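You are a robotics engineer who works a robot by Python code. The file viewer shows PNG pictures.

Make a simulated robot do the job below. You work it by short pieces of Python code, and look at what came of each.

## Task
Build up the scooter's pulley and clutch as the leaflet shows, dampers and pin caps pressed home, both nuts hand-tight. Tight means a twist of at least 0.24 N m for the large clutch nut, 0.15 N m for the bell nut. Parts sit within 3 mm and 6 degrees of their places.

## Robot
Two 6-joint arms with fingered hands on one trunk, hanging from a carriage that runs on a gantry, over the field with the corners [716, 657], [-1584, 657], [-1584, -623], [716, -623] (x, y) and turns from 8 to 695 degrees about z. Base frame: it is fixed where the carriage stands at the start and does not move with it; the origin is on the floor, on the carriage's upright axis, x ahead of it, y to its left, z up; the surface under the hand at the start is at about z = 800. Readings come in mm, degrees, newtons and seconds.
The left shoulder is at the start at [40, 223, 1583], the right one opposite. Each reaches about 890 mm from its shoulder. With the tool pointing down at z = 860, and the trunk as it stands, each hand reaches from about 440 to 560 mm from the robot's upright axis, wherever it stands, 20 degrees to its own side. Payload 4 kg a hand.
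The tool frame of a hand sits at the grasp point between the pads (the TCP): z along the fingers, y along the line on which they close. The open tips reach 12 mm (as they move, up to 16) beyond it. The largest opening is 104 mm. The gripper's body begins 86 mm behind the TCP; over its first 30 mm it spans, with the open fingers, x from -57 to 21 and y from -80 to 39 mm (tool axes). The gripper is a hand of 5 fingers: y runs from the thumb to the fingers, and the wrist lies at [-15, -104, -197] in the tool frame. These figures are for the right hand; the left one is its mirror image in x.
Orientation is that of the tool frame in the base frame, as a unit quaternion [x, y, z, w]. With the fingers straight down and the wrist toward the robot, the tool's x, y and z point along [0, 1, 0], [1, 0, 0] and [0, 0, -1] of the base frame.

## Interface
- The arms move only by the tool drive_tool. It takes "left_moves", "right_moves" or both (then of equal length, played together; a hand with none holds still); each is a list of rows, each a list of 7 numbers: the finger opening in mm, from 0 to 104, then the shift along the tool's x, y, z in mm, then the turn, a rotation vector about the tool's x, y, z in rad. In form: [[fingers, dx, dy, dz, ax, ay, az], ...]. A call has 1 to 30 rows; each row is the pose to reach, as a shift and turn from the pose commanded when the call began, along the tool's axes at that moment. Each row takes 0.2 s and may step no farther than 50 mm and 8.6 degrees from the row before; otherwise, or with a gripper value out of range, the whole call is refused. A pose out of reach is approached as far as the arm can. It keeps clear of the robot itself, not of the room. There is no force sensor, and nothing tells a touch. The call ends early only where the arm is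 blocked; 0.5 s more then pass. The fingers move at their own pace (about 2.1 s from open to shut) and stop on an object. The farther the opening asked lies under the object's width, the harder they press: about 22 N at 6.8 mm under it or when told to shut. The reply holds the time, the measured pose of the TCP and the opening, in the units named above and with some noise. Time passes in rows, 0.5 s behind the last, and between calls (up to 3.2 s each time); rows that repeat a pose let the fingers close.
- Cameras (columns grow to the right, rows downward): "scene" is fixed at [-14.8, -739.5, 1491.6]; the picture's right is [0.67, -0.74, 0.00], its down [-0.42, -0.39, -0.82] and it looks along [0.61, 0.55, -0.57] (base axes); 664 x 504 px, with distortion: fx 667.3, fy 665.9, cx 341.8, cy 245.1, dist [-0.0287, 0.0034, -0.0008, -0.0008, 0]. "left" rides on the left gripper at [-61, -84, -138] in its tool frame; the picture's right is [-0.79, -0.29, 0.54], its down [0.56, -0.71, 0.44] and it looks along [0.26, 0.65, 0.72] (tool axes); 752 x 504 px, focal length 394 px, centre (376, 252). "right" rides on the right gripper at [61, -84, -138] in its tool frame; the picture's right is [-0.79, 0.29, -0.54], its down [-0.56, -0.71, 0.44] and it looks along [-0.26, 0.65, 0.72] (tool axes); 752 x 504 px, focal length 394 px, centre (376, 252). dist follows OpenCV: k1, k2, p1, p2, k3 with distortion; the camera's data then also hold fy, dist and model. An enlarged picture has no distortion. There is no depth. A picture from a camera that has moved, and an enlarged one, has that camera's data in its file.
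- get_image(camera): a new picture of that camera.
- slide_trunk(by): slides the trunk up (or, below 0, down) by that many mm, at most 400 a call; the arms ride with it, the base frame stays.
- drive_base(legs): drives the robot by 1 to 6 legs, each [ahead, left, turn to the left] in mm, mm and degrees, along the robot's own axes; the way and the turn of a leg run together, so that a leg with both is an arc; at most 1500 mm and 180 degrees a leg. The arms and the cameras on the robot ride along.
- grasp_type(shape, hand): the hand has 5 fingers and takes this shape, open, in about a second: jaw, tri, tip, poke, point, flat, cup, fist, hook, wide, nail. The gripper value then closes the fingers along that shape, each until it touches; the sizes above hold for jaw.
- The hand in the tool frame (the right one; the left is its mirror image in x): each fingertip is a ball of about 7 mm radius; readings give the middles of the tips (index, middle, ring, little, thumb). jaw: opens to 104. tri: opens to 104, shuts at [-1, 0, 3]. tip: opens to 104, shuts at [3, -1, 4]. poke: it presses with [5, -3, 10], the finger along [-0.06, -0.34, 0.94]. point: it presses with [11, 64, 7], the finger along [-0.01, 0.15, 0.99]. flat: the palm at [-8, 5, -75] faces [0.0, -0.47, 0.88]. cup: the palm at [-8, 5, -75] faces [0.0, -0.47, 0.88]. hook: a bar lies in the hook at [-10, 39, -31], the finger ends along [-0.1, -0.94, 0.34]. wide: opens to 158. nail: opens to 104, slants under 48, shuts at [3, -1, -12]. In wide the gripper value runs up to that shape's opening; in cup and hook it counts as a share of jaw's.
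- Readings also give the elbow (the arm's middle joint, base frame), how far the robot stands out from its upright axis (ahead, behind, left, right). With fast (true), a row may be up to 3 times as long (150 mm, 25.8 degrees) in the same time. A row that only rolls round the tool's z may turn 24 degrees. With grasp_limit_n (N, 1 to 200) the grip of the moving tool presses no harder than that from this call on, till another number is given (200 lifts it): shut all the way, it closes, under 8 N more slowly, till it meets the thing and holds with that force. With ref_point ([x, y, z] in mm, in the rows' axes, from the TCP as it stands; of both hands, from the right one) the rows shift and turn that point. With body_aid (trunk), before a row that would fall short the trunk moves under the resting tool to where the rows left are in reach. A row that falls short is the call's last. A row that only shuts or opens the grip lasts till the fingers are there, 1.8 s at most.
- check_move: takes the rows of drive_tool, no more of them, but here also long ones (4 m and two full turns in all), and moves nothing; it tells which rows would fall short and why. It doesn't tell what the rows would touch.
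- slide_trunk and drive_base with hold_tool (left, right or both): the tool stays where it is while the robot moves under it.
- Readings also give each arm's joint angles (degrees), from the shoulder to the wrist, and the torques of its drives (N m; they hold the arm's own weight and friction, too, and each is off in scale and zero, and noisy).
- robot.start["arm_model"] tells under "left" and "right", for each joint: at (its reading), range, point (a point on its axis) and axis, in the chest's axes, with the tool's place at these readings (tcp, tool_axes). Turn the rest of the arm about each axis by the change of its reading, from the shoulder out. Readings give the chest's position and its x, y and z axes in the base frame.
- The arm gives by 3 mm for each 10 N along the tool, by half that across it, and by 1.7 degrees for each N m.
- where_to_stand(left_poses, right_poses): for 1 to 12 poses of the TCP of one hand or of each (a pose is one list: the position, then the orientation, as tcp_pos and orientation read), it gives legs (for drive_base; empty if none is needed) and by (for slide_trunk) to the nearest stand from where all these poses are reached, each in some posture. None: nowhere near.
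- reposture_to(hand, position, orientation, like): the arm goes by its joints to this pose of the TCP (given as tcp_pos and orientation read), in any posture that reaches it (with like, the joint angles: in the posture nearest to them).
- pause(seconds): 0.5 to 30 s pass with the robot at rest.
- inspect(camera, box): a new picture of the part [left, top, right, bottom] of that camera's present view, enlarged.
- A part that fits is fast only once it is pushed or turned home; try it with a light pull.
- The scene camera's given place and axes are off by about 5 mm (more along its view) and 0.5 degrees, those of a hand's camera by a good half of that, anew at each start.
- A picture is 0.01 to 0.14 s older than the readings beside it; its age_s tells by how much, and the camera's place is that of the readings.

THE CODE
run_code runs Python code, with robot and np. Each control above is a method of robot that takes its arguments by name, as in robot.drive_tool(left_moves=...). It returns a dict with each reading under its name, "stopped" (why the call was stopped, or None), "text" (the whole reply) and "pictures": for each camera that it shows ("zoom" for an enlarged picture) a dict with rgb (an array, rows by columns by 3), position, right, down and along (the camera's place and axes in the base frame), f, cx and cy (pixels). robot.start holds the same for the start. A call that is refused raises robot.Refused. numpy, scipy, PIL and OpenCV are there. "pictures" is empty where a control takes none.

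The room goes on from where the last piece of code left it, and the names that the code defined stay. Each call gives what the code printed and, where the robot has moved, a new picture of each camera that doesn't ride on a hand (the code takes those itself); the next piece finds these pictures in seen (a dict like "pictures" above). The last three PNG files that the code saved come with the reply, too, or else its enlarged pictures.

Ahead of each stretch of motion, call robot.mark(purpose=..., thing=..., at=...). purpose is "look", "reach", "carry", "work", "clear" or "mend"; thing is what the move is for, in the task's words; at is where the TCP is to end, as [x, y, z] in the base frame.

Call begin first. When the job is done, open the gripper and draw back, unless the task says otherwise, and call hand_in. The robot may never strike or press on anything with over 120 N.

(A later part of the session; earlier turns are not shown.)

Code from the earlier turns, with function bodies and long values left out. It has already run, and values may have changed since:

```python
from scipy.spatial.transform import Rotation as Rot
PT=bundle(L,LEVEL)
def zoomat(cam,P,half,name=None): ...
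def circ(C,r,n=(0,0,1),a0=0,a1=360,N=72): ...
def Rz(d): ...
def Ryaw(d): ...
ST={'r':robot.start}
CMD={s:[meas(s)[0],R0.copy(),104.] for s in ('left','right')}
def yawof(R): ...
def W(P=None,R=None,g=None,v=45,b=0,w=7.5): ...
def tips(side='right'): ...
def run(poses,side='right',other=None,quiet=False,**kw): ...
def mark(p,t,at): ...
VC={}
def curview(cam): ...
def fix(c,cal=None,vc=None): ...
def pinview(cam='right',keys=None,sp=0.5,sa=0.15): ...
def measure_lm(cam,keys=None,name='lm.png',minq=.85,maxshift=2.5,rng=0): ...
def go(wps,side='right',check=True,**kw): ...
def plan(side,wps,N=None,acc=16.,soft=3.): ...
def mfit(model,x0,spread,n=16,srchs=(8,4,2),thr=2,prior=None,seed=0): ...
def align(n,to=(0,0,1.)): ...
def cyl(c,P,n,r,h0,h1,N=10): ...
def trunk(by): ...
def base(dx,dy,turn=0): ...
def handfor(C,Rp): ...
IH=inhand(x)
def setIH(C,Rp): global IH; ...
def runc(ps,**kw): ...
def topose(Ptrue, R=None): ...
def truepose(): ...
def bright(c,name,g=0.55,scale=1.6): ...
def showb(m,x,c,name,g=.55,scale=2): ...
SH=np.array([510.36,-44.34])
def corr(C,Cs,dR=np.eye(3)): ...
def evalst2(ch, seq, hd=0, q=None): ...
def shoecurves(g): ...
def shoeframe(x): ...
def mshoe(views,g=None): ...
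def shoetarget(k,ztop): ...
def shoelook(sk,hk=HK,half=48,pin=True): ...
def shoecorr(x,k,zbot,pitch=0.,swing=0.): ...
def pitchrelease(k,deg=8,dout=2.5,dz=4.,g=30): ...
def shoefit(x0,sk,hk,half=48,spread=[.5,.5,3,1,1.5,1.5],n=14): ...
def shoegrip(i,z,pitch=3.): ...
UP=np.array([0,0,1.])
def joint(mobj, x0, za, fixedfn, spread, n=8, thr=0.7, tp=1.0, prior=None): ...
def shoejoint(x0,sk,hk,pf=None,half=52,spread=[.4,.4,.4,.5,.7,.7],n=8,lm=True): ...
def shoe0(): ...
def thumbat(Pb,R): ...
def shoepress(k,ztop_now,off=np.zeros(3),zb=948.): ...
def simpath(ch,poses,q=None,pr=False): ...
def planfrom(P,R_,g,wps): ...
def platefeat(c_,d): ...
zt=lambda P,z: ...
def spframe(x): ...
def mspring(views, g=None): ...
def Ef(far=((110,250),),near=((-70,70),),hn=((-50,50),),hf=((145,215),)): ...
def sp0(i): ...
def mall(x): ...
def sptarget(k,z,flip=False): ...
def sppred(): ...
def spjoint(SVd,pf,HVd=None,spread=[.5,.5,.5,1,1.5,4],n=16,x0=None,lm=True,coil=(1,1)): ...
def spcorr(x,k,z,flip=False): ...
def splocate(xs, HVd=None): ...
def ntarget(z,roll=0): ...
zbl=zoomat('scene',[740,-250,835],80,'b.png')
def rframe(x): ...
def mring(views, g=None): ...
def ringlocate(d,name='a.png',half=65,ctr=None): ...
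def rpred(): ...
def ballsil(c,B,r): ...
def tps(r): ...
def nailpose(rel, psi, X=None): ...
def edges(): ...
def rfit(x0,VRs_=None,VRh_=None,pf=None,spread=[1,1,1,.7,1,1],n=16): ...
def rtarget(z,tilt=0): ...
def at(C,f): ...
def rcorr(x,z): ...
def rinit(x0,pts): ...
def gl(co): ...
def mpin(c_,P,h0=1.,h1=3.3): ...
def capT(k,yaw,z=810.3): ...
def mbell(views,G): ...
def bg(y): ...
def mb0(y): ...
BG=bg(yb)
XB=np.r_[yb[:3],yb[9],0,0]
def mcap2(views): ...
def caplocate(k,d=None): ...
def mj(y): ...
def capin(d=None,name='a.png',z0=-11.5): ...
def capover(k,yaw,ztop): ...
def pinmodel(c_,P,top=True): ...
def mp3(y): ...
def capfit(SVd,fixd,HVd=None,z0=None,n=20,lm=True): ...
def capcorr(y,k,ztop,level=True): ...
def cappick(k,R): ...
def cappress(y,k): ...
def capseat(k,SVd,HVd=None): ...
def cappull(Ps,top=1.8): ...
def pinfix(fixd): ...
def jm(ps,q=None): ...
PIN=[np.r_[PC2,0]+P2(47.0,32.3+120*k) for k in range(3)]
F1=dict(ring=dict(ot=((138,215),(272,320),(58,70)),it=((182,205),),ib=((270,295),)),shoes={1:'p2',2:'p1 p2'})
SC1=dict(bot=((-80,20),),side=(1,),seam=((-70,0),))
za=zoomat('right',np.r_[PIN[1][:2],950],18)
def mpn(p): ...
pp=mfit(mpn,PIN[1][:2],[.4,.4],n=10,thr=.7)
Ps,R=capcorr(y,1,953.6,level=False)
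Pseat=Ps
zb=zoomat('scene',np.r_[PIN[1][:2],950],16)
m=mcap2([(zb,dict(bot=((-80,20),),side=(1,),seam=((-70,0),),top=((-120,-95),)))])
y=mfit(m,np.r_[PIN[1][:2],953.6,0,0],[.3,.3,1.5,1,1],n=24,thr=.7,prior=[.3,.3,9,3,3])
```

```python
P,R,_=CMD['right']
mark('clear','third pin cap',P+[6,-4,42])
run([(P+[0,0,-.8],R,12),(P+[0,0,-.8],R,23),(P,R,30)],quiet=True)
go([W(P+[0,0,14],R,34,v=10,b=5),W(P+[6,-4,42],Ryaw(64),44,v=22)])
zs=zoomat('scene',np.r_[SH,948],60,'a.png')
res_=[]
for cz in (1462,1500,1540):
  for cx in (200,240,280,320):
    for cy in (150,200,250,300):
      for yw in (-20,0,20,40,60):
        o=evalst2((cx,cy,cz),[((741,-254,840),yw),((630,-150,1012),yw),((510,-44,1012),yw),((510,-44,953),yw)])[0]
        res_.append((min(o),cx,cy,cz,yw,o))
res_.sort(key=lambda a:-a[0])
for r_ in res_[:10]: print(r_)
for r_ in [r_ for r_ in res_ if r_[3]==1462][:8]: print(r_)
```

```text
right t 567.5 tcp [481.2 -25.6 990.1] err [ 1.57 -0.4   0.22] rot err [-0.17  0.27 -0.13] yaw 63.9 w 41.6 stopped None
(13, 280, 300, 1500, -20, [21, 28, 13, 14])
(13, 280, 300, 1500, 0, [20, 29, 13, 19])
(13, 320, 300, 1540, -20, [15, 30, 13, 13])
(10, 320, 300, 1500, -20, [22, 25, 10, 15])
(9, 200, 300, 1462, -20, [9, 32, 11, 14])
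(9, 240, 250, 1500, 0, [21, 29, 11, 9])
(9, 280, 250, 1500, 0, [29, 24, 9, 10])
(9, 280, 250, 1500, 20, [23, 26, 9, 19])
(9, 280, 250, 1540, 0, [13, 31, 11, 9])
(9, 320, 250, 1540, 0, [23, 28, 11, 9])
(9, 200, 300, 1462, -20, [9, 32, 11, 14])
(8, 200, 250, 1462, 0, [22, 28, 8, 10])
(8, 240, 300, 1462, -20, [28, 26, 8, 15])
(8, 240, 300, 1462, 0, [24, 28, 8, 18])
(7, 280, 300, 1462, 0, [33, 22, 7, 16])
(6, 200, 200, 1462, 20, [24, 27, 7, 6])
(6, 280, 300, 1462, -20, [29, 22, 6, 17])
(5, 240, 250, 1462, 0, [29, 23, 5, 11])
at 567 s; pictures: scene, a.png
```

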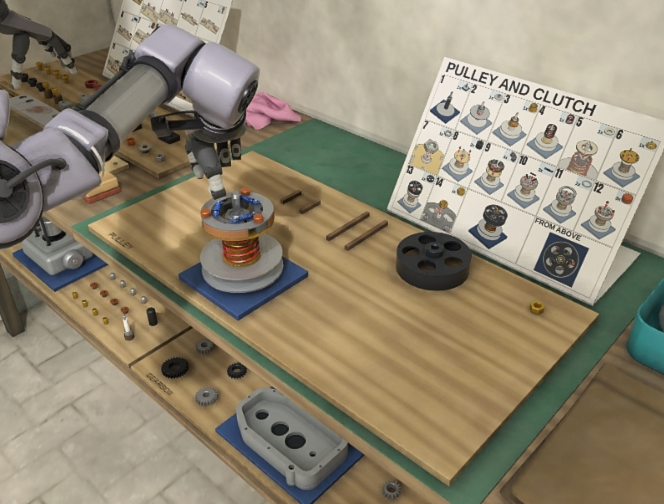

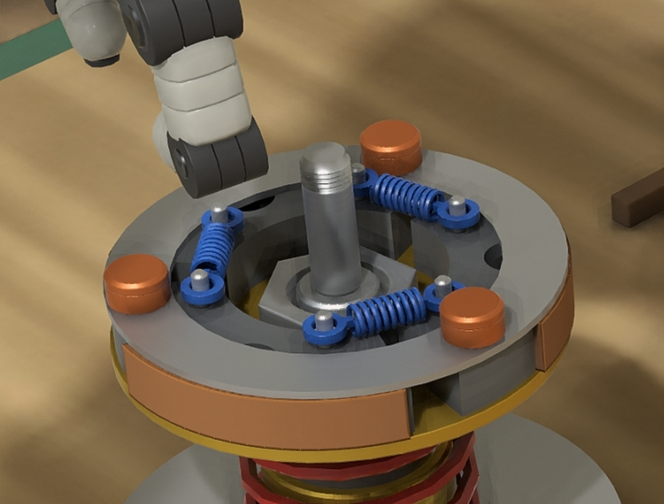

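```python
for k in range(3):
    zb=zoomat('scene',np.r_[PIN[k][:2],950],16)
    m=mcap2([(zb,dict(bot=((-15 if k==0 else -80,80),),side=(0,1),top=((110,250),),seam=((-40,70),)))])
    y=mfit(m,np.r_[PIN[k][:2],953.6,0,0],[.3,.3,.7,1,1],n=6,thr=.7,prior=[.25,.25,9,9,9])
ch=(278,305,1500); BI=np.array([4.25,-1.8,0]); RB=Ryaw(-11)
TB=XB[:3]-RB@BI; TB[2]=840.3; TS=np.r_[SH,0]-RB@BI
sv=CMD['right']; q0=np.array(ST['r']['right_joint angles'])
CMD['right']=[sv[0]+np.array(ch)-np.array(ST['r']['chest position']),sv[1],44]; print(CMD['right'][0])
wA=[W([690,-130,985],Ryaw(10),42,v=45,b=60),W(TB+[-3,10,60],Ryaw(-9),42,v=45,b=25),W(TB+[1.3,.3,15],RB,42,v=22)]
ps=plan('right',wA); o,mg,q=jm(ps,q0); print(o,mg,np.round(q))
CMD['right']=[TB,RB,0]
wB=[W(TB+[0,0,30],RB,0,v=12,b=15),W([690,-205,985],RB,0,v=30,b=50),W([600,-125,1014],RB,0,v=30,b=40),W(TS+[0,0,1014],RB,0,v=28,b=8),W(TS+[0,0,992],RB,0,v=10),W(TS+[0,0,953],RB,0,v=10)]
ps=plan('right',wB); o,mg,q2=jm(ps,q); print(o,mg,np.round(q2)); CMD['right']=sv
```

```text
score 0.74 [550.28 -20.05 954.11   0.86  -0.52]
  score 0.74 [550.67 -19.55 953.74   0.83  -0.57]
  score 0.74 [550.72 -19.49 953.69   0.85  -0.57]
  score 0.65 [468.88 -23.22 953.91  -0.46  -0.31]
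  score 0.61 [468.92 -22.79 953.76  -1.54   1.34]
  score 0.57 [469.37 -22.64 953.53   0.64  -0.09]
  score 0.78 [512.61 -91.89 953.74  -0.99  -0.72]
  score 0.78 [512.79 -91.67 953.55  -1.06  -0.74]
  score 0.78 [512.71 -91.76 953.63  -1.02  -0.76]
[ 562.73   47.9  1028.68]
[2, 4, 6, 6, 6, 6, 6, 5, 6, 9, 11, 11, 8, 7, 5, 2, 1] [12, 14, 17, 21, 24, 28, 32, 37, 40, 39, 37, 34, 32, 29, 27, 26, 26] [ 14.  29.   0.  47.  44. -30. -19.]
[3, 5, 5, 9, 11, 9, 8, 7, 7, 6, 5, 5, 4, 4, 5, 5, 3, 2, 2, 2, 2, 2, 1, 0] [25, 27, 28, 31, 34, 37, 39, 40, 39, 33, 29, 24, 21, 18, 16, 14, 14, 16, 18, 19, 19, 20, 20, 21] [-45.  18.   0. 119.  -6. -39.  31.]
at 567 s; pictures: 3420_zoom.png, 3422_zoom.png, 3424_zoom.png
```

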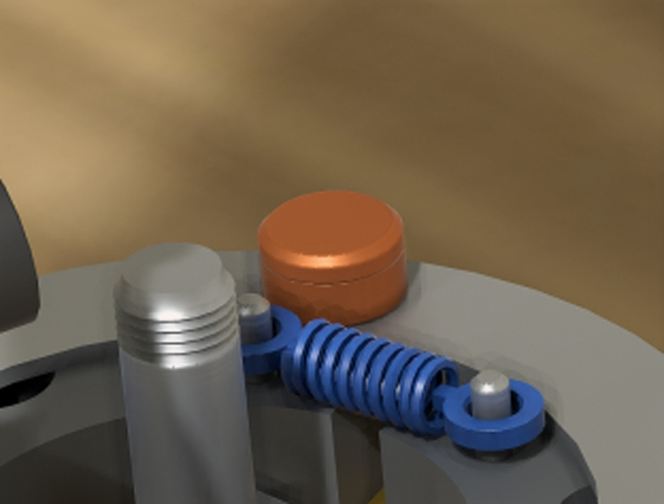

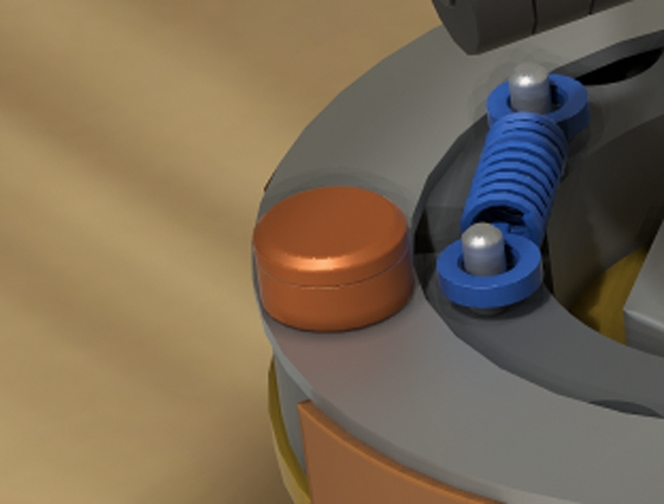

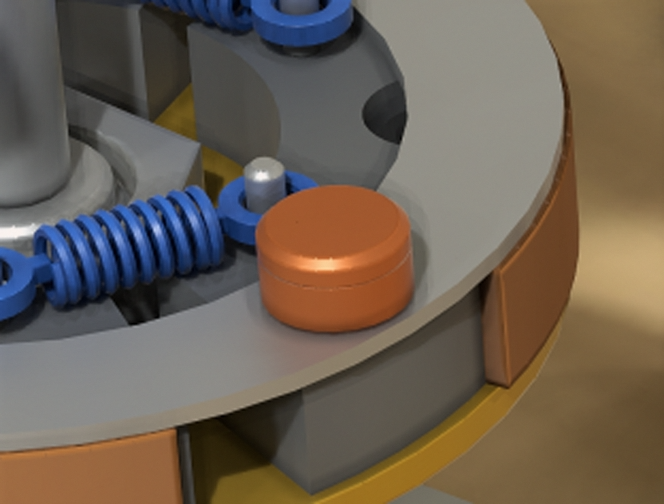

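```python
mark('reach','bell',TB)
c0=np.array(ST['r']['chest position']); trunk(1500-c0[2]); c0=np.array(ST['r']['chest position']); base(278-c0[0],305-c0[1])
ps=plan('right',wA); runc(ps)
def belllocate(d=None):
    zh=zoomat('right',XB[:3]+[0,15,0],62); m=mbell([(zh,d)],BG); v=curview('right'); VC.pop(v,None)
    t=mfit(lambda t:m(XB-np.r_[t,0,0,0]),np.zeros(3),[2,2,2],n=30,thr=.5,prior=[3,3,3]); VC[v]=np.r_[t,0,0,0]; showb(m,XB,zh,'a.png',g=.6,scale=1.2)
    Pt,Rt=truepose(); print('tcp',Pt,'bell in tool',Rt.T@(XB[:3]-Pt),tips()[[0,4]].tolist()); return Pt,Rt
zh=zoomat('right',XB[:3]+[0,15,0],62); bright(zh,'a.png',.6); zb=zoomat('scene',XB[:3]+[0,0,10],45,'b.png')
```

```text
[195.6, 231.6, 1498.4] None
right t 568.6 tcp [ 481.3  -24.8 1027.7] err [ 1.67  0.4  -0.98] rot err [-0.15  0.39 -0.02] yaw 64.0 w 41.6 stopped None
base [278.8, 305.5, 0.3] [277.6, 305.1, 1500.1] None
right t 570.0 tcp [ 564.3   50.  1029.7] err [0. 0. 0.] rot err [-0.15  0.39  0.1 ] yaw 64.1 w 41.6 stopped None
right t 573.8 tcp [ 743.4 -259.   854.4] err [ 0.02 -0.9  -0.9 ] rot err [-0.35  0.6   0.29] yaw -10.7 w 41.6 stopped None
at 574 s; pictures: scene, a.png, b.png
```

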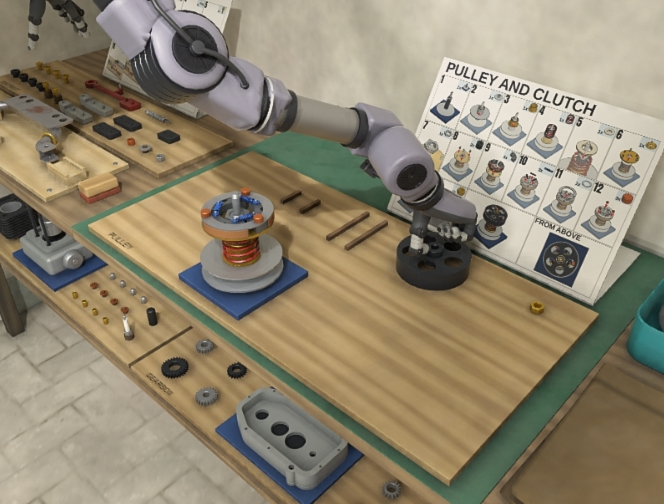

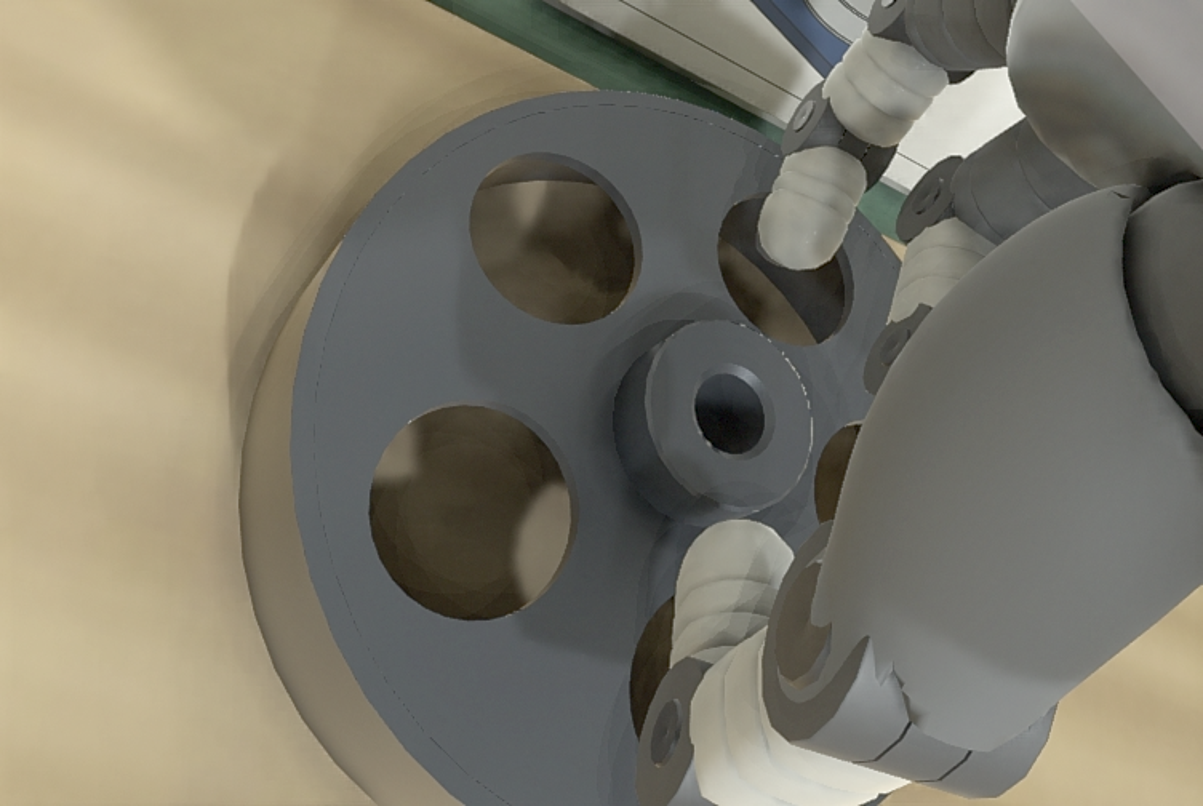

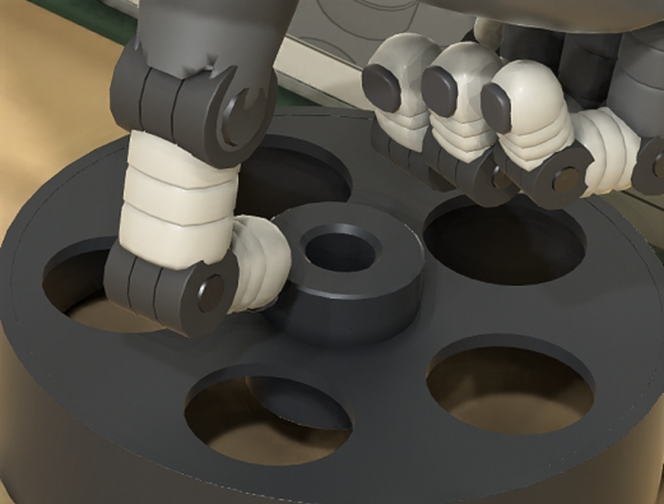

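```python
HB=dict(top=((-128,22),),bot=((-42,18),),win=(2,3),hubbase=((-70,30),),hubtop=((-80,20),))
Pt,Rt=belllocate(HB)
Rcmd=(RB@Rt.T)@CMD['right'][1]
go([W(topose(TB),Rcmd,42,v=5)])
Pt,Rt=belllocate(HB); print(np.degrees(Rt[2,:2]),ST['r']['right_joint torques']); zb=zoomat('scene',XB[:3]+[0,0,6],30,'b.png')
```

```text
score 0.87 [-1.19  1.39 -1.16]
  score 0.86 [-1.19  1.38 -1.15]
  score 0.86 [-1.19  1.39 -1.14]
tcp [ 741.73 -257.42  854.21] bell in tool [ 3.43 -1.15  9.84] [[8.0, 28.6, -12.5], [0.2, -29.8, -13.7]]
right t 574.9 tcp [ 743.1 -259.3  841.1] err [-0.62 -0.22 -0.29] rot err [-0.19 -0.04  0.38] yaw -11.0 w 41.6 stopped None
  score 0.88 [-0.78  1.66 -0.6 ]
  score 0.88 [-0.78  1.66 -0.61]
  score 0.88 [-0.77  1.66 -0.6 ]
tcp [ 741.78 -257.97  840.43] bell in tool [ 3.89 -1.4  -3.93] [[8.0, 28.6, -12.5], [0.2, -29.8, -13.7]]
[0.14 0.57] [10.96, 12.08, 1.98, 6.17, -0.5, 0.91, -0.02]
at 575 s; pictures: scene, a.png, b.png
```

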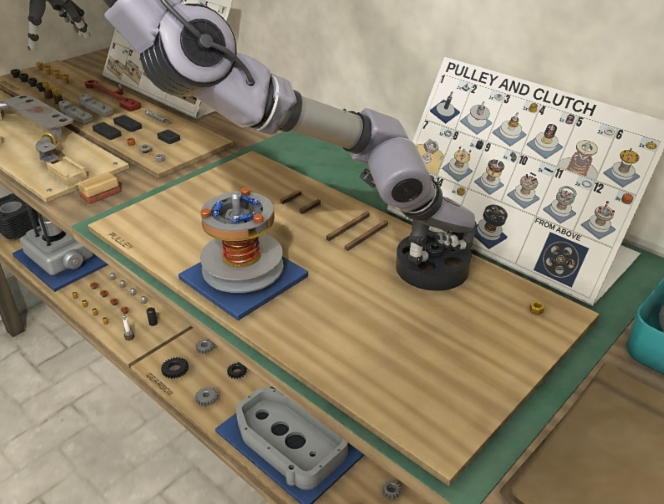

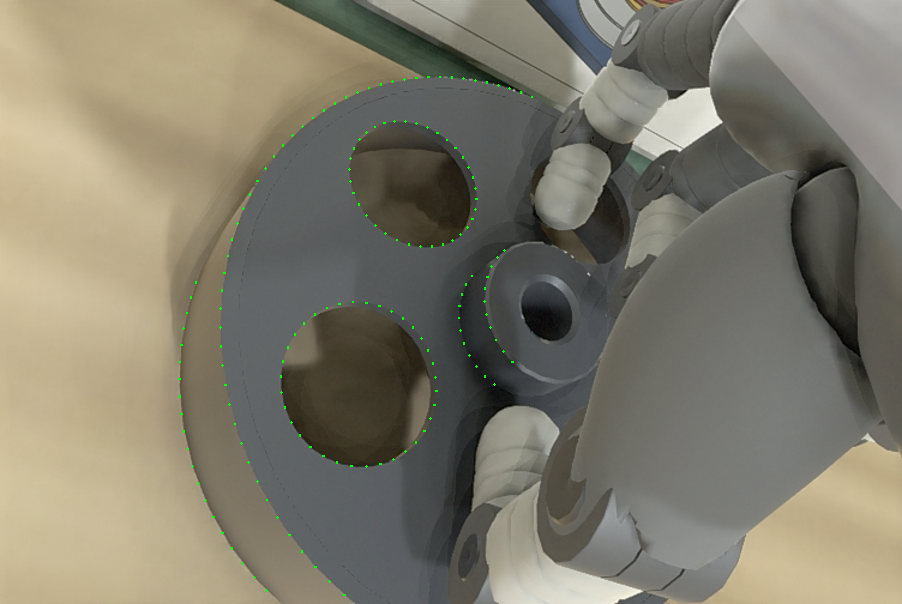

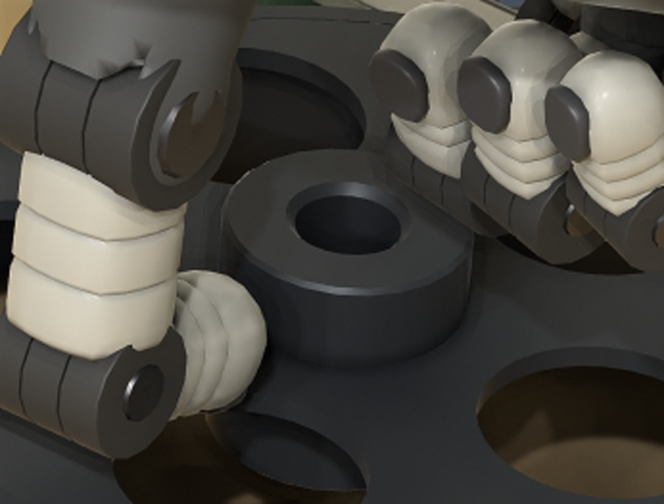

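```python
P,R,_=CMD['right']; R2=R@Rot.from_euler('x',-1.,degrees=True).as_matrix(); print(np.degrees(R[2,:2]),np.degrees(R2[2,:2]))
P2_=P+[0,0,-1.2]-R@np.array([.3,0,0])
run([(P,R,35),(P2_,R2,34),(P2_,R2,34),(P2_,R2,0)],grasp_limit_n=22)
print(tips()[[0,4]],ST['r']['right_joint torques'])
Pt,Rt=belllocate(HB); zb=zoomat('scene',XB[:3]+[0,0,6],30,'b.png')
```

```text
[0.4  0.55] [0.4  1.55]
right t 576.9 tcp [ 743.3 -260.9  840.3] err [-0.37 -1.52  0.11] rot err [0.03 0.37 0.29] yaw -11.1 w 25.7 stopped None
[[  6.8  17.4 -12.4]
 [ -0.3 -21.7 -14.1]] [11.53, 10.52, 2.35, 5.48, -0.42, 0.69, -0.01]
  score 0.88 [-1.05  1.5  -0.49]
  score 0.88 [-1.04  1.5  -0.5 ]
  score 0.88 [-1.05  1.5  -0.5 ]
tcp [ 742.28 -259.47  839.43] bell in tool [ 5.28 -2.11 -4.95] [[6.8, 17.4, -12.4], [-0.3, -21.7, -14.1]]
at 577 s; pictures: scene, a.png, b.png
```

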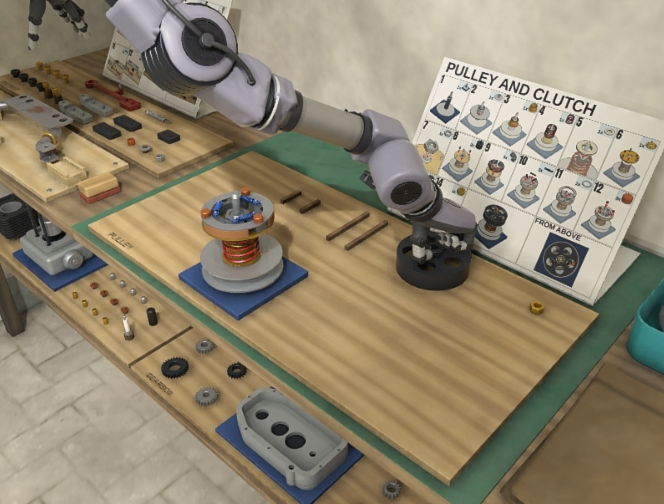

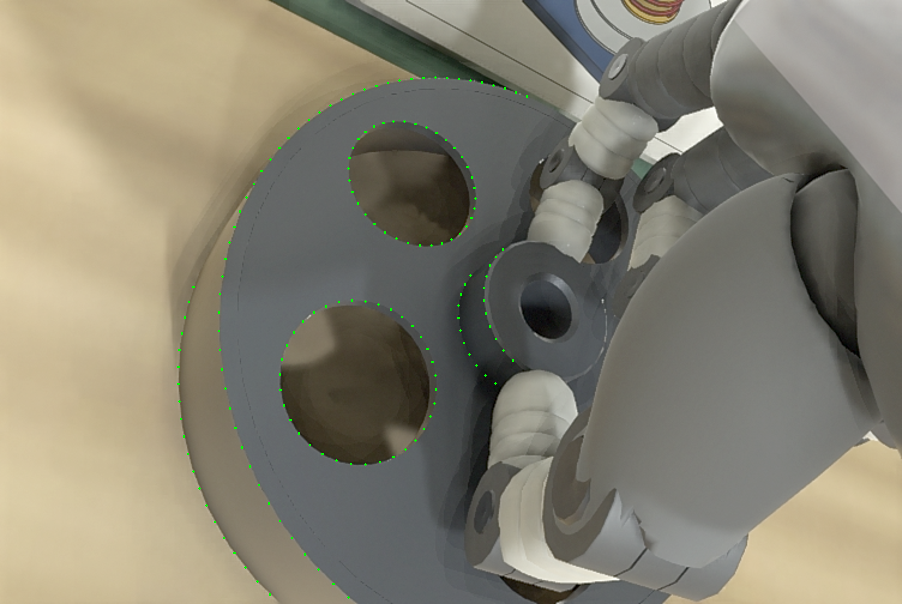

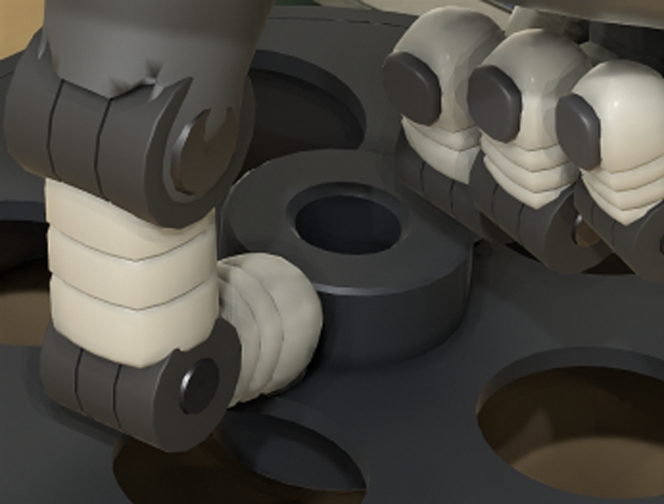

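```python
P,R,_=CMD['right']; tq0=np.array(ST['r']['right_joint torques'])
setIH(*rframe(XB))
mark('carry','bell',np.r_[TS[:2],953])
go([W(P+[0,0,17],R,0,v=4)])
print(tips()[[0,4]],ST['r']['right_joint torques'])
def bfit(x0,SBd,HBd=None,fx=None,spread=[1,1,2,1,1.5,1.5],n=24):
    Pt,Rt=truepose(); zs=zoomat('scene',x0[:3]-[0,0,10],72); zh=zoomat('right',x0[:3]+Rt@np.array([15,0,0]),62); v=curview('right')
    ms=mbell([(zs,SBd)],BG); mh=mbell([(zh,HBd or HB)],BG)
    x=mfit(ms,x0,spread,n=n,thr=.5,prior=[2,2,3,3,5,5])
    t=mfit(lambda t: mh(x-np.r_[t,0,0,0]),np.zeros(3),[2.5,2.5,2.5],n=30,thr=.5,prior=[3,3,3]); VC[v]=VC.get(v,np.zeros(6))+np.r_[t,0,0,0]
    m=mbell([(zs,SBd),(zh,HBd or HB)],BG)
    x,mm=joint(m,x,zh,(lambda: fx(zh)) if fx else None,[.2]*6,n=5,tp=1.5,thr=.5)
    showb(mm,x,zs,'a.png',g=.7,scale=1.3); showb(mm,x,zh,'b.png',g=.7,scale=1.2); setIH(*rframe(x)); print(x,'IH',IH[0],np.degrees(IH[1][:2,2])); return x
SB=dict(top=((-85,115),(-120,-90)),bot=((-80,80),),side=(0,1),win=(0,4),hubbase=((0,70),),hubtop=((-10,70),))
x=bfit(rpred(),SB)
```

```text
right t 578.5 tcp [ 743.1 -258.5  857.5] err [-0.57  0.88  0.31] rot err [-0.31  0.24  0.29] yaw -11.1 w 21.4 stopped None
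[[  6.6  16.9 -11.3]
 [ -1.5 -21.7 -12.9]] [12.43, 14.01, 2.05, 6.88, -0.6, 1.3, 0.05]
  score 0.84 [ 741.58 -254.77  859.19  -85.43   -0.34    2.89]
  score 0.69 [ 741.47 -254.85  859.25  -93.24   -0.2     2.93]
  score 0.68 [ 741.41 -254.89  859.32  -93.16   -0.21    2.93]
  score 0.81 [ 0.39 -0.22 -1.15]
  score 0.81 [ 0.4  -0.22 -1.16]
  score 0.81 [ 0.4  -0.22 -1.16]
  score 0.83 [ 741.79 -254.63  859.04  -85.38   -0.43    2.85    0.17    0.16   -0.08]
  score 0.83 [ 741.79 -254.63  859.04  -85.39   -0.43    2.85    0.18    0.16   -0.09]
  score 0.83 [ 741.79 -254.62  859.04  -85.39   -0.43    2.85    0.18    0.16   -0.09]
[ 741.79 -254.63  859.04  -85.38   -0.43    2.85] IH [ 4.29 -1.91 -3.58] [2.67 0.4 ]
at 578 s; pictures: scene, a.png, b.png
```

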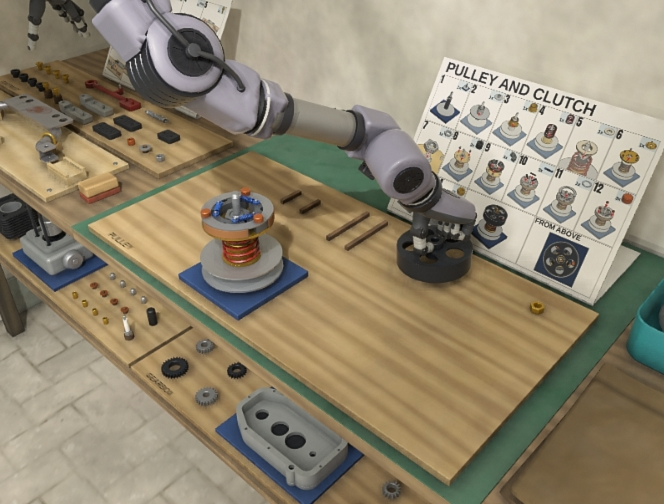

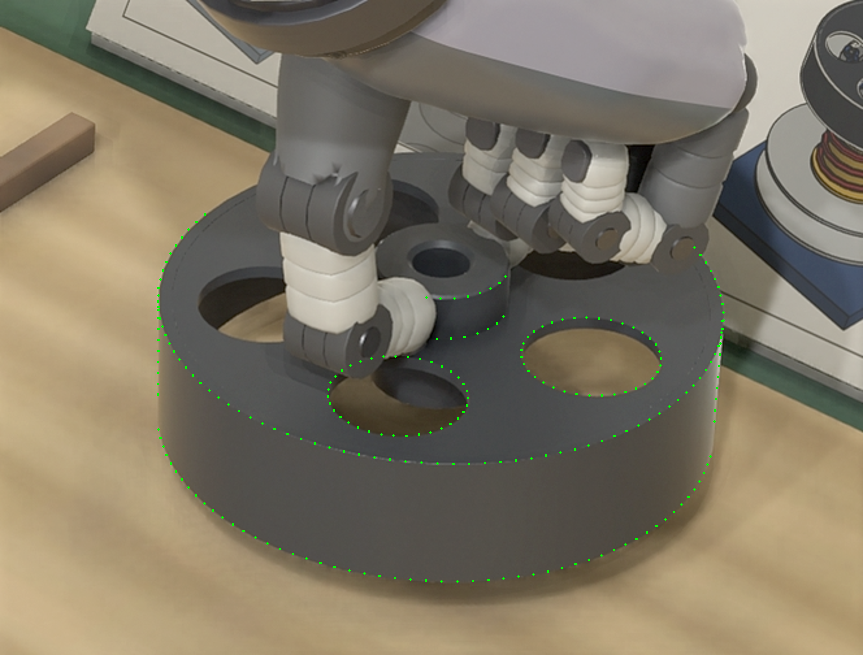

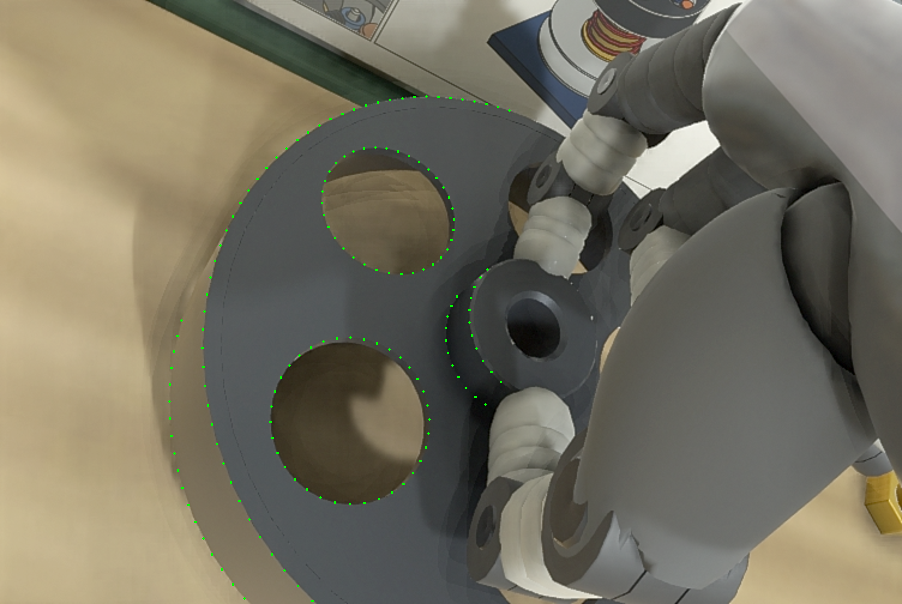

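```python
x=bfit(x,SB,spread=[.5,.5,.5,1,.5,.5],n=10)
```

```text
score 0.84 [ 741.77 -254.62  858.95  -85.35   -0.37    2.9 ]
  score 0.84 [ 741.76 -254.63  858.97  -85.36   -0.36    2.9 ]
  score 0.84 [ 741.74 -254.63  858.97  -85.35   -0.36    2.91]
  score 0.83 [ 0.   -0.   -0.13]
  score 0.83 [ 0.   -0.   -0.13]
  score 0.83 [ 0.    0.   -0.12]
  score 0.83 [ 741.82 -254.59  858.96  -85.38   -0.43    2.86    0.05    0.04    0.06]
  score 0.83 [ 741.81 -254.6   858.97  -85.38   -0.43    2.86    0.04    0.03    0.06]
  score 0.83 [ 741.77 -254.62  859.    -85.38   -0.42    2.87   -0.      0.01    0.1 ]
[ 741.82 -254.59  858.96  -85.38   -0.43    2.86] IH [ 4.29 -1.93 -3.58] [2.68 0.39]
at 578 s; pictures: a.png, b.png
```

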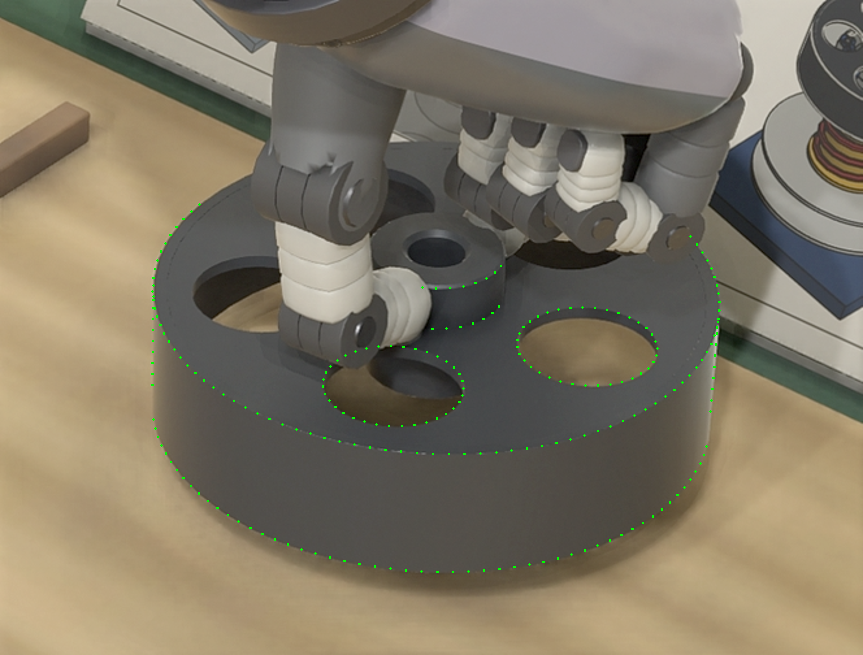

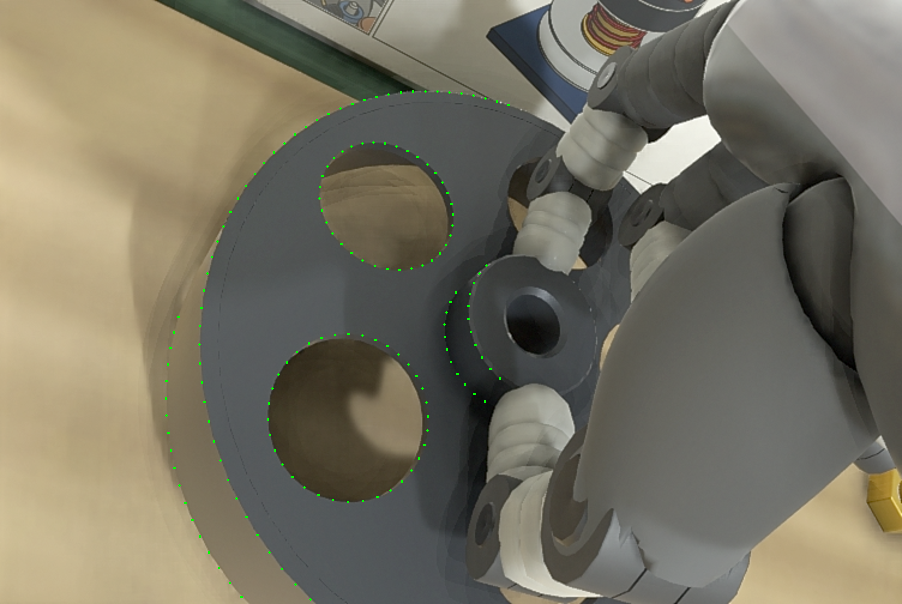

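```python
def btarget(z): return np.r_[SH,z],Rz(-88)
Ph,Rh=handfor(*btarget(1004)); off=topose(Ph)-Ph; print(Ph,off,yawof(Rh),np.degrees(Rh[2,:2]))
P,R,_=CMD['right']; Rhc=(Rh@truepose()[1].T)@R
ps=plan('right',[W(P+[-4,4,30],R,0,v=18,b=15),W([692,-205,985],Rhc,0,v=28,b=50),W([610,-135,1018]+off,Rhc,0,v=28,b=40),W(Ph+off+[3,-3,14],Rhc,0,v=25,b=6),W(Ph+off,Rhc,0,v=7)],acc=10)
for p in ps: print(np.round(p[0]-off+Rh@IH[0]),end=' ')
runc(ps); print(tips()[[0,4]])
x0=rpred(); print(x0); Pt,Rt=truepose()
zs=zoomat('scene',x0[:3]-[0,0,25],80,'a.png'); zh=zoomat('right',x0[:3]+Rt@np.array([15,0,0]),70,'b.png')
```

```text
[ 511.27  -48.8  1000.24] [ 0.71 -0.19  1.76] -13.903821821657184 [2.68 0.39]
[ 741. -254.  864.] [ 739. -252.  878.] [ 735. -247.  895.] [ 725. -237.  916.] [ 714. -225.  938.] [ 702. -213.  960.] [ 688. -199.  979.] [ 671. -184.  994.] [ 651. -167. 1004.] [ 632. -150. 1012.] [ 611. -132. 1018.] [ 593. -116. 1020.] [ 574. -100. 1020.] [ 556.  -84. 1020.] [ 537.  -68. 1019.] [ 522.  -55. 1018.] [ 514.  -48. 1016.] [ 512.  -46. 1010.] [ 511.  -45. 1005.] [ 510.  -44. 1004.] right t 582.9 tcp [ 511.5  -50.1 1001.2] err [-0.48 -1.11 -0.8 ] rot err [-0.17  0.23  0.18] yaw -13.9 w 20.7 stopped None
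[[  6.2  16.8 -11.2]
 [ -0.8 -21.3 -12.4]]
[ 510.39  -44.82 1005.75  -87.94    0.     -0.19]
at 583 s; pictures: scene, a.png, b.png
```

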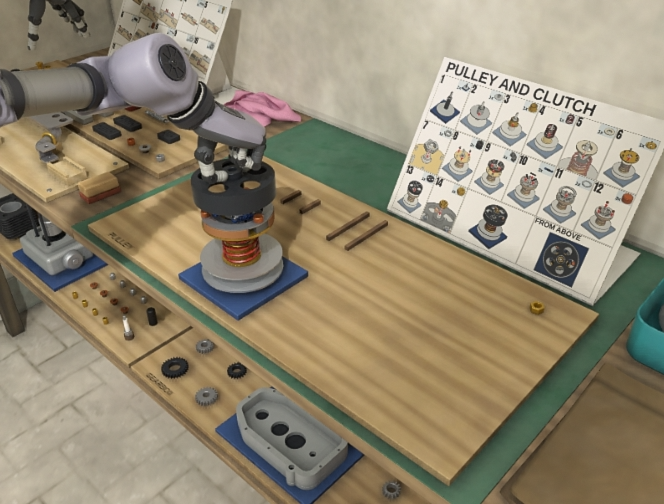

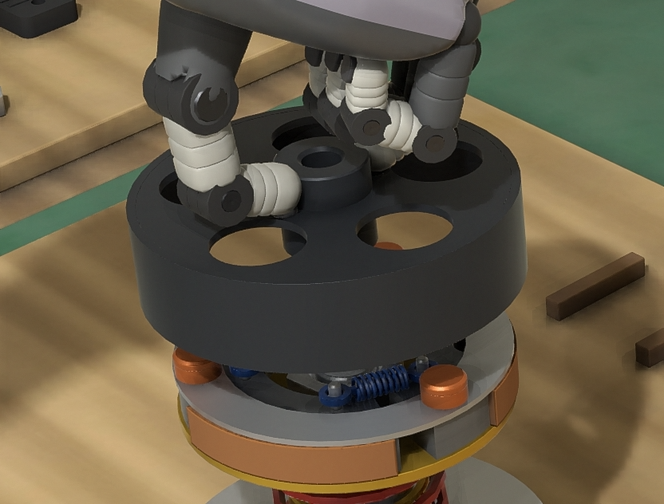

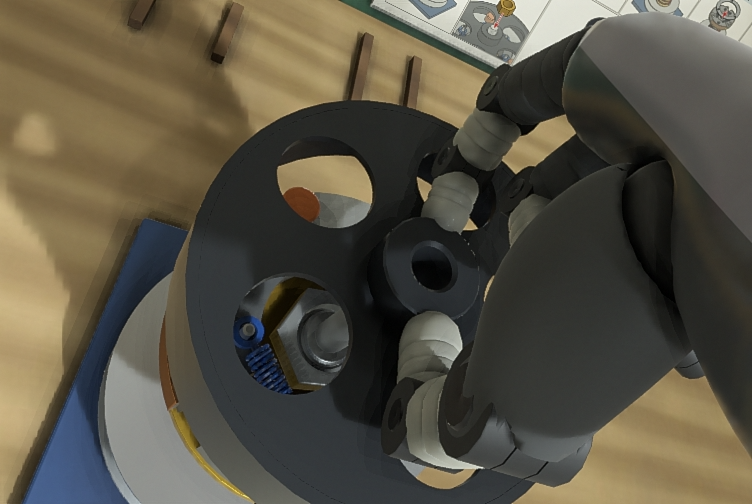

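```python
vb=np.degrees(np.arctan2(*(fix(zbl)['position'][:2]-XB[:2])[::-1]))
mhb=lambda h:[(zbl,circ(np.r_[XB[:2],XB[2]-h[0]],15,a0=vb-60,a1=vb+5,N=16))]
hh=mfit(mhb,np.array([16.]),[6],n=30,thr=.5); showb(mhb,hh,zbl,'c.png',g=.5,scale=1.2)
VC.pop(curview('right'),None); g_=measure_lm('right',name=None,maxshift=4,rng=3,minq=.93); print(g_)
if g_: pinview(sp=.8,sa=.12)
def fxb(zh): return cyl(zh,np.r_[SH,941.],UP,6,3,14,N=8)+mcap2([(zh,dict(far=((110,200),)))])(np.r_[550.7,-19.55,953.65,0,0])+[(zh,circ(np.r_[SH,941.],6,a0=80,a1=190,N=12))]
SB2=dict(top=((-85,125),(-120,-90)),bot=((-80,80),),side=(0,1),win=(0,4),hubbase=((10,70),),hubtop=((-10,70),))
x=bfit(x0,SB2,fx=fxb)
```

```text
score 0.93 [18.43]
  score 0.93 [18.43]
  score 0.93 [18.43]
{}
  score 0.81 [ 510.19  -44.43 1004.07  -90.03    0.83    2.08]
  score 0.81 [ 510.09  -44.56 1004.17  -90.02    0.84    2.08]
  score 0.81 [ 510.22  -44.41 1004.06  -90.03    0.84    2.08]
  score 0.81 [-0.2  -0.29 -0.86]
  score 0.81 [-0.19 -0.29 -0.89]
  score 0.81 [-0.19 -0.29 -0.88]
  score 0.80 [ 510.16  -44.5  1004.17  -90.03    0.82    1.98   -0.     -0.05    0.16]
  score 0.79 [ 510.16  -44.5  1004.17  -90.02    0.81    1.98    0.     -0.05    0.15]
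  score 0.79 [ 510.16  -44.49 1004.17  -90.03    0.81    1.98   -0.     -0.04    0.17]
[ 510.16  -44.5  1004.17  -90.03    0.82    1.98] IH [ 4.88 -2.11 -2.67] [4.97 0.66]
at 583 s; pictures: c.png, a.png, b.png
```

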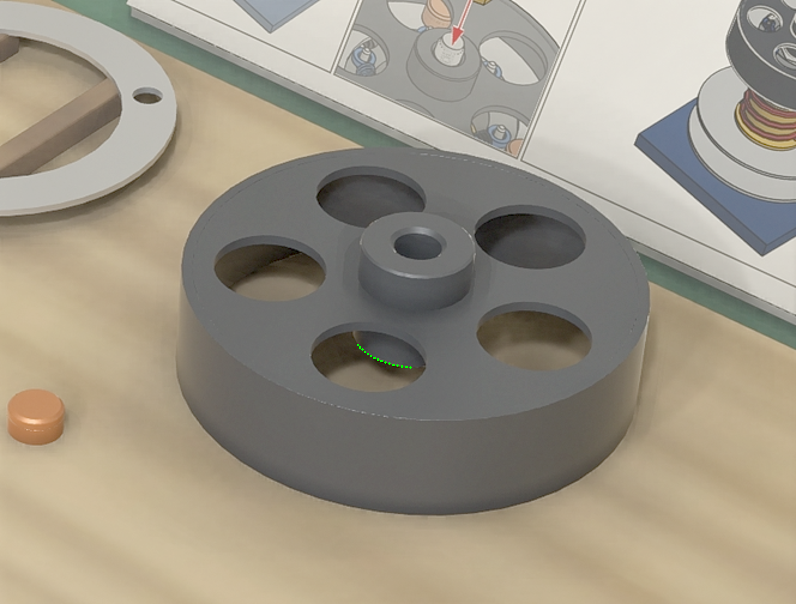

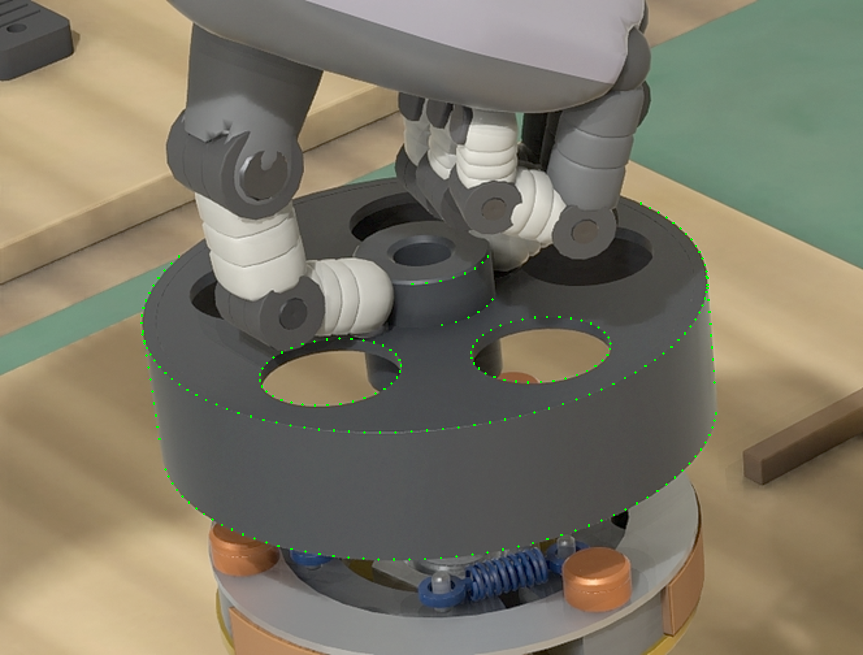

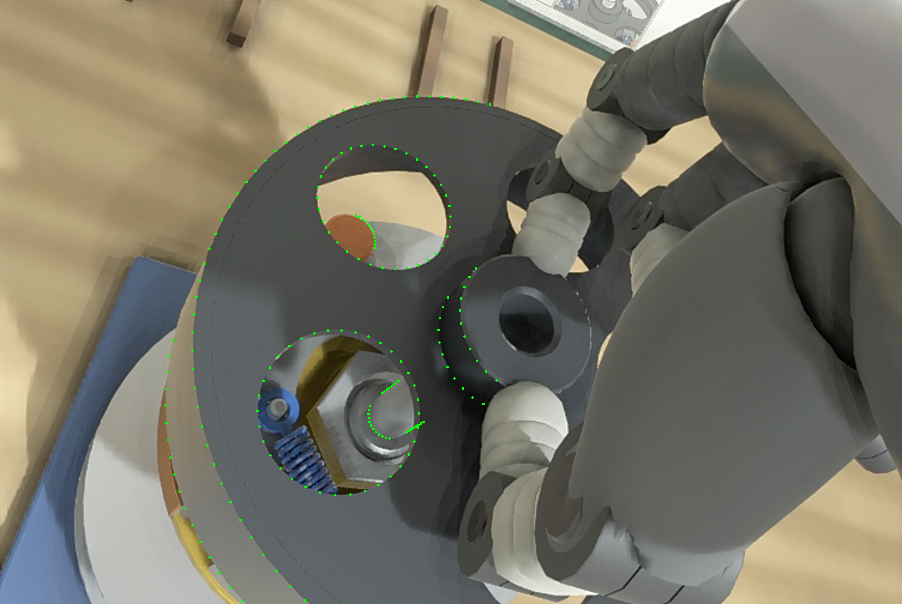

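```python
print(PT['tip'])
C,Rp=rframe(x); n_=Rp[:,2]; Cp=C+8.5*n_
dR=align(n_,np.array([0,np.sin(np.radians(1.0)),np.cos(np.radians(1.0))]))
P1,R1=corr(Cp,np.r_[SH+[0,.3],997+8.5],dR); P2_=P1+[0,0,-17]
go([W(P1,R1,0,v=4,w=1,b=1),W(P2_,R1,0,v=3)])
print(tips()[[0,4]],ST['r']['right_joint torques'])
x=bfit(rpred(),SB2)
```

```text
[510.28 -44.31 976.57]
right t 585.1 tcp [510.8 -48.7 976.4] err [-1.41 -0.05 -1.37] rot err [-0.19  0.19  0.16] yaw -13.9 w 20.7 stopped None
[[  7.   17.3 -11.2]
 [ -0.8 -21.3 -12.4]] [-2.92, 3.98, 2.13, 8.81, -1.07, 1.48, 0.11]
  score 0.79 [510.38 -44.03 980.05 -91.52   0.3    4.72]
  score 0.79 [510.44 -43.94 979.98 -91.54   0.3    4.73]
  score 0.79 [510.45 -43.94 979.98 -91.53   0.3    4.71]
  score 0.76 [-0.8  -0.85  0.  ]
  score 0.76 [-0.81 -0.85  0.02]
  score 0.76 [-0.81 -0.85  0.01]
  score 0.77 [510.39 -43.99 980.04 -91.41   0.29   4.7   -0.     0.04  -0.03]
  score 0.77 [510.39 -44.   980.04 -91.42   0.29   4.7   -0.     0.04  -0.03]
  score 0.77 [510.38 -44.01 980.04 -91.42   0.29   4.71  -0.01   0.03  -0.02]
[510.39 -43.99 980.04 -91.41   0.29   4.7 ] IH [ 5.15 -2.13 -2.52] [ 8.53 -0.01]
at 585 s; pictures: scene, a.png, b.png
```

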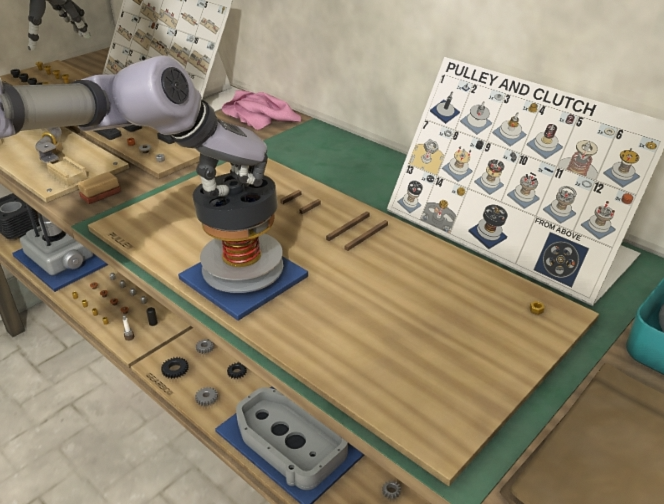

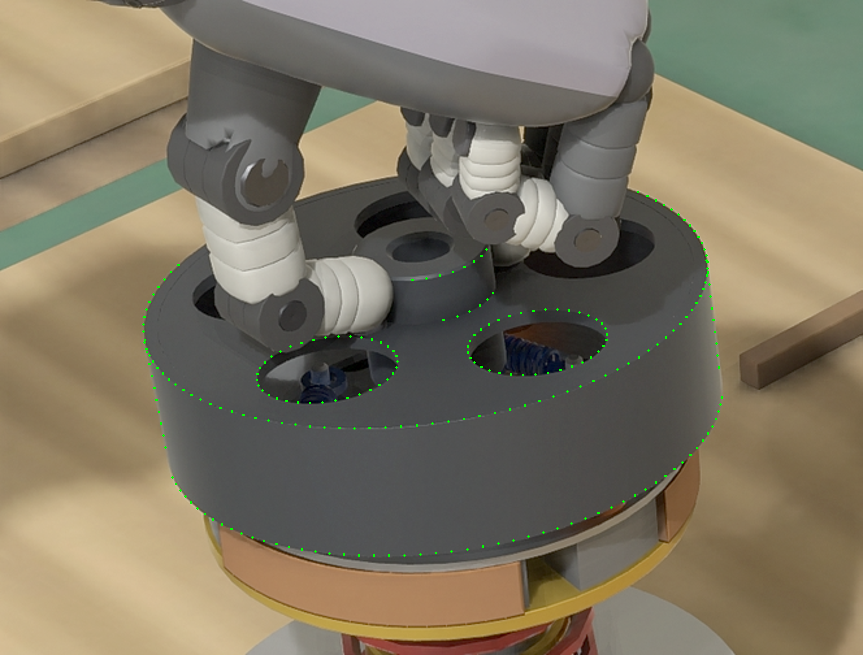

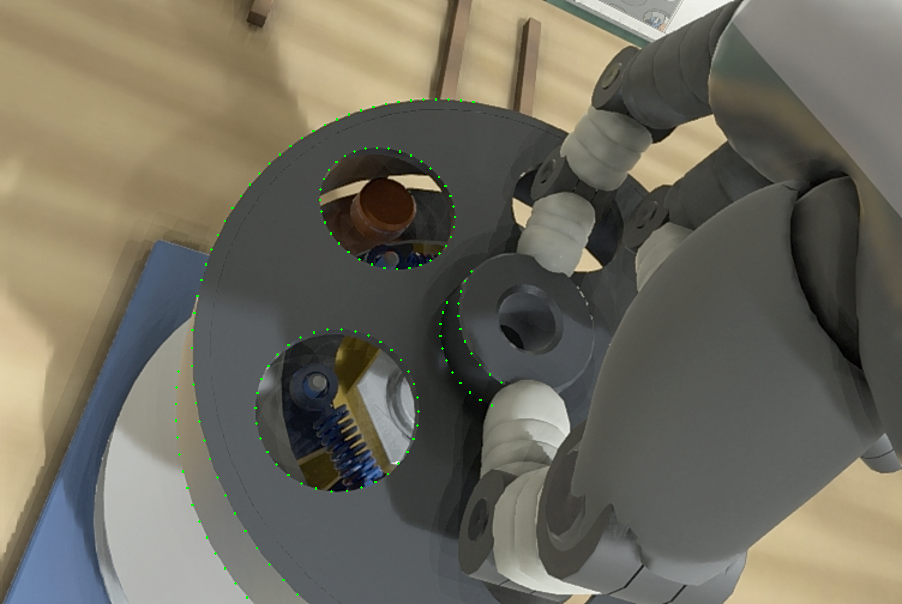

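```python
C,Rp=rframe(x); n_=Rp[:,2]; Cp=C+8.5*n_; print(Cp)
dR=align(n_,np.array([0,np.sin(np.radians(2.2)),np.cos(np.radians(2.2))]))
P1,R1=corr(Cp,np.r_[SH+[0,-.3],Cp[2]-1],dR)
go([W(P1,R1,0,v=1,w=1)])
print(tips()[[0,4]],ST['r']['right_joint torques'])
x=bfit(rpred(),SB2,spread=[1,1,1,1,1.5,2.5])
```

```text
[510.43 -43.3  988.51]
right t 586.0 tcp [512.5 -49.7 976.2] err [ 0.3  -0.21 -0.36] rot err [-0.49  0.45  0.11] yaw -14.0 w 20.7 stopped None
[[  7.3  16.3 -11.1]
 [  0.7 -20.8 -12.3]] [-2.77, 4.78, 2.76, 8.97, -1.32, 1.58, 0.18]
  score 0.78 [510.67 -44.37 979.33 -92.8    0.43   2.8 ]
  score 0.78 [510.76 -44.26 979.24 -92.79   0.42   2.81]
  score 0.78 [510.7  -44.35 979.3  -92.82   0.43   2.81]
  score 0.75 [-0.12  0.57  0.06]
  score 0.75 [-0.12  0.57  0.06]
  score 0.75 [-0.12  0.57  0.06]
  score 0.76 [510.81 -44.19 979.2  -92.8    0.4    2.78   0.12   0.19  -0.08]
  score 0.76 [510.73 -44.3  979.29 -92.81   0.4    2.79   0.03   0.07   0.02]
  score 0.76 [510.81 -44.19 979.2  -92.81   0.4    2.78   0.11   0.19  -0.07]
[510.81 -44.19 979.2  -92.8    0.4    2.78] IH [ 5.53 -2.15 -2.31] [8.9  0.08]
at 586 s; pictures: scene, a.png, b.png
```

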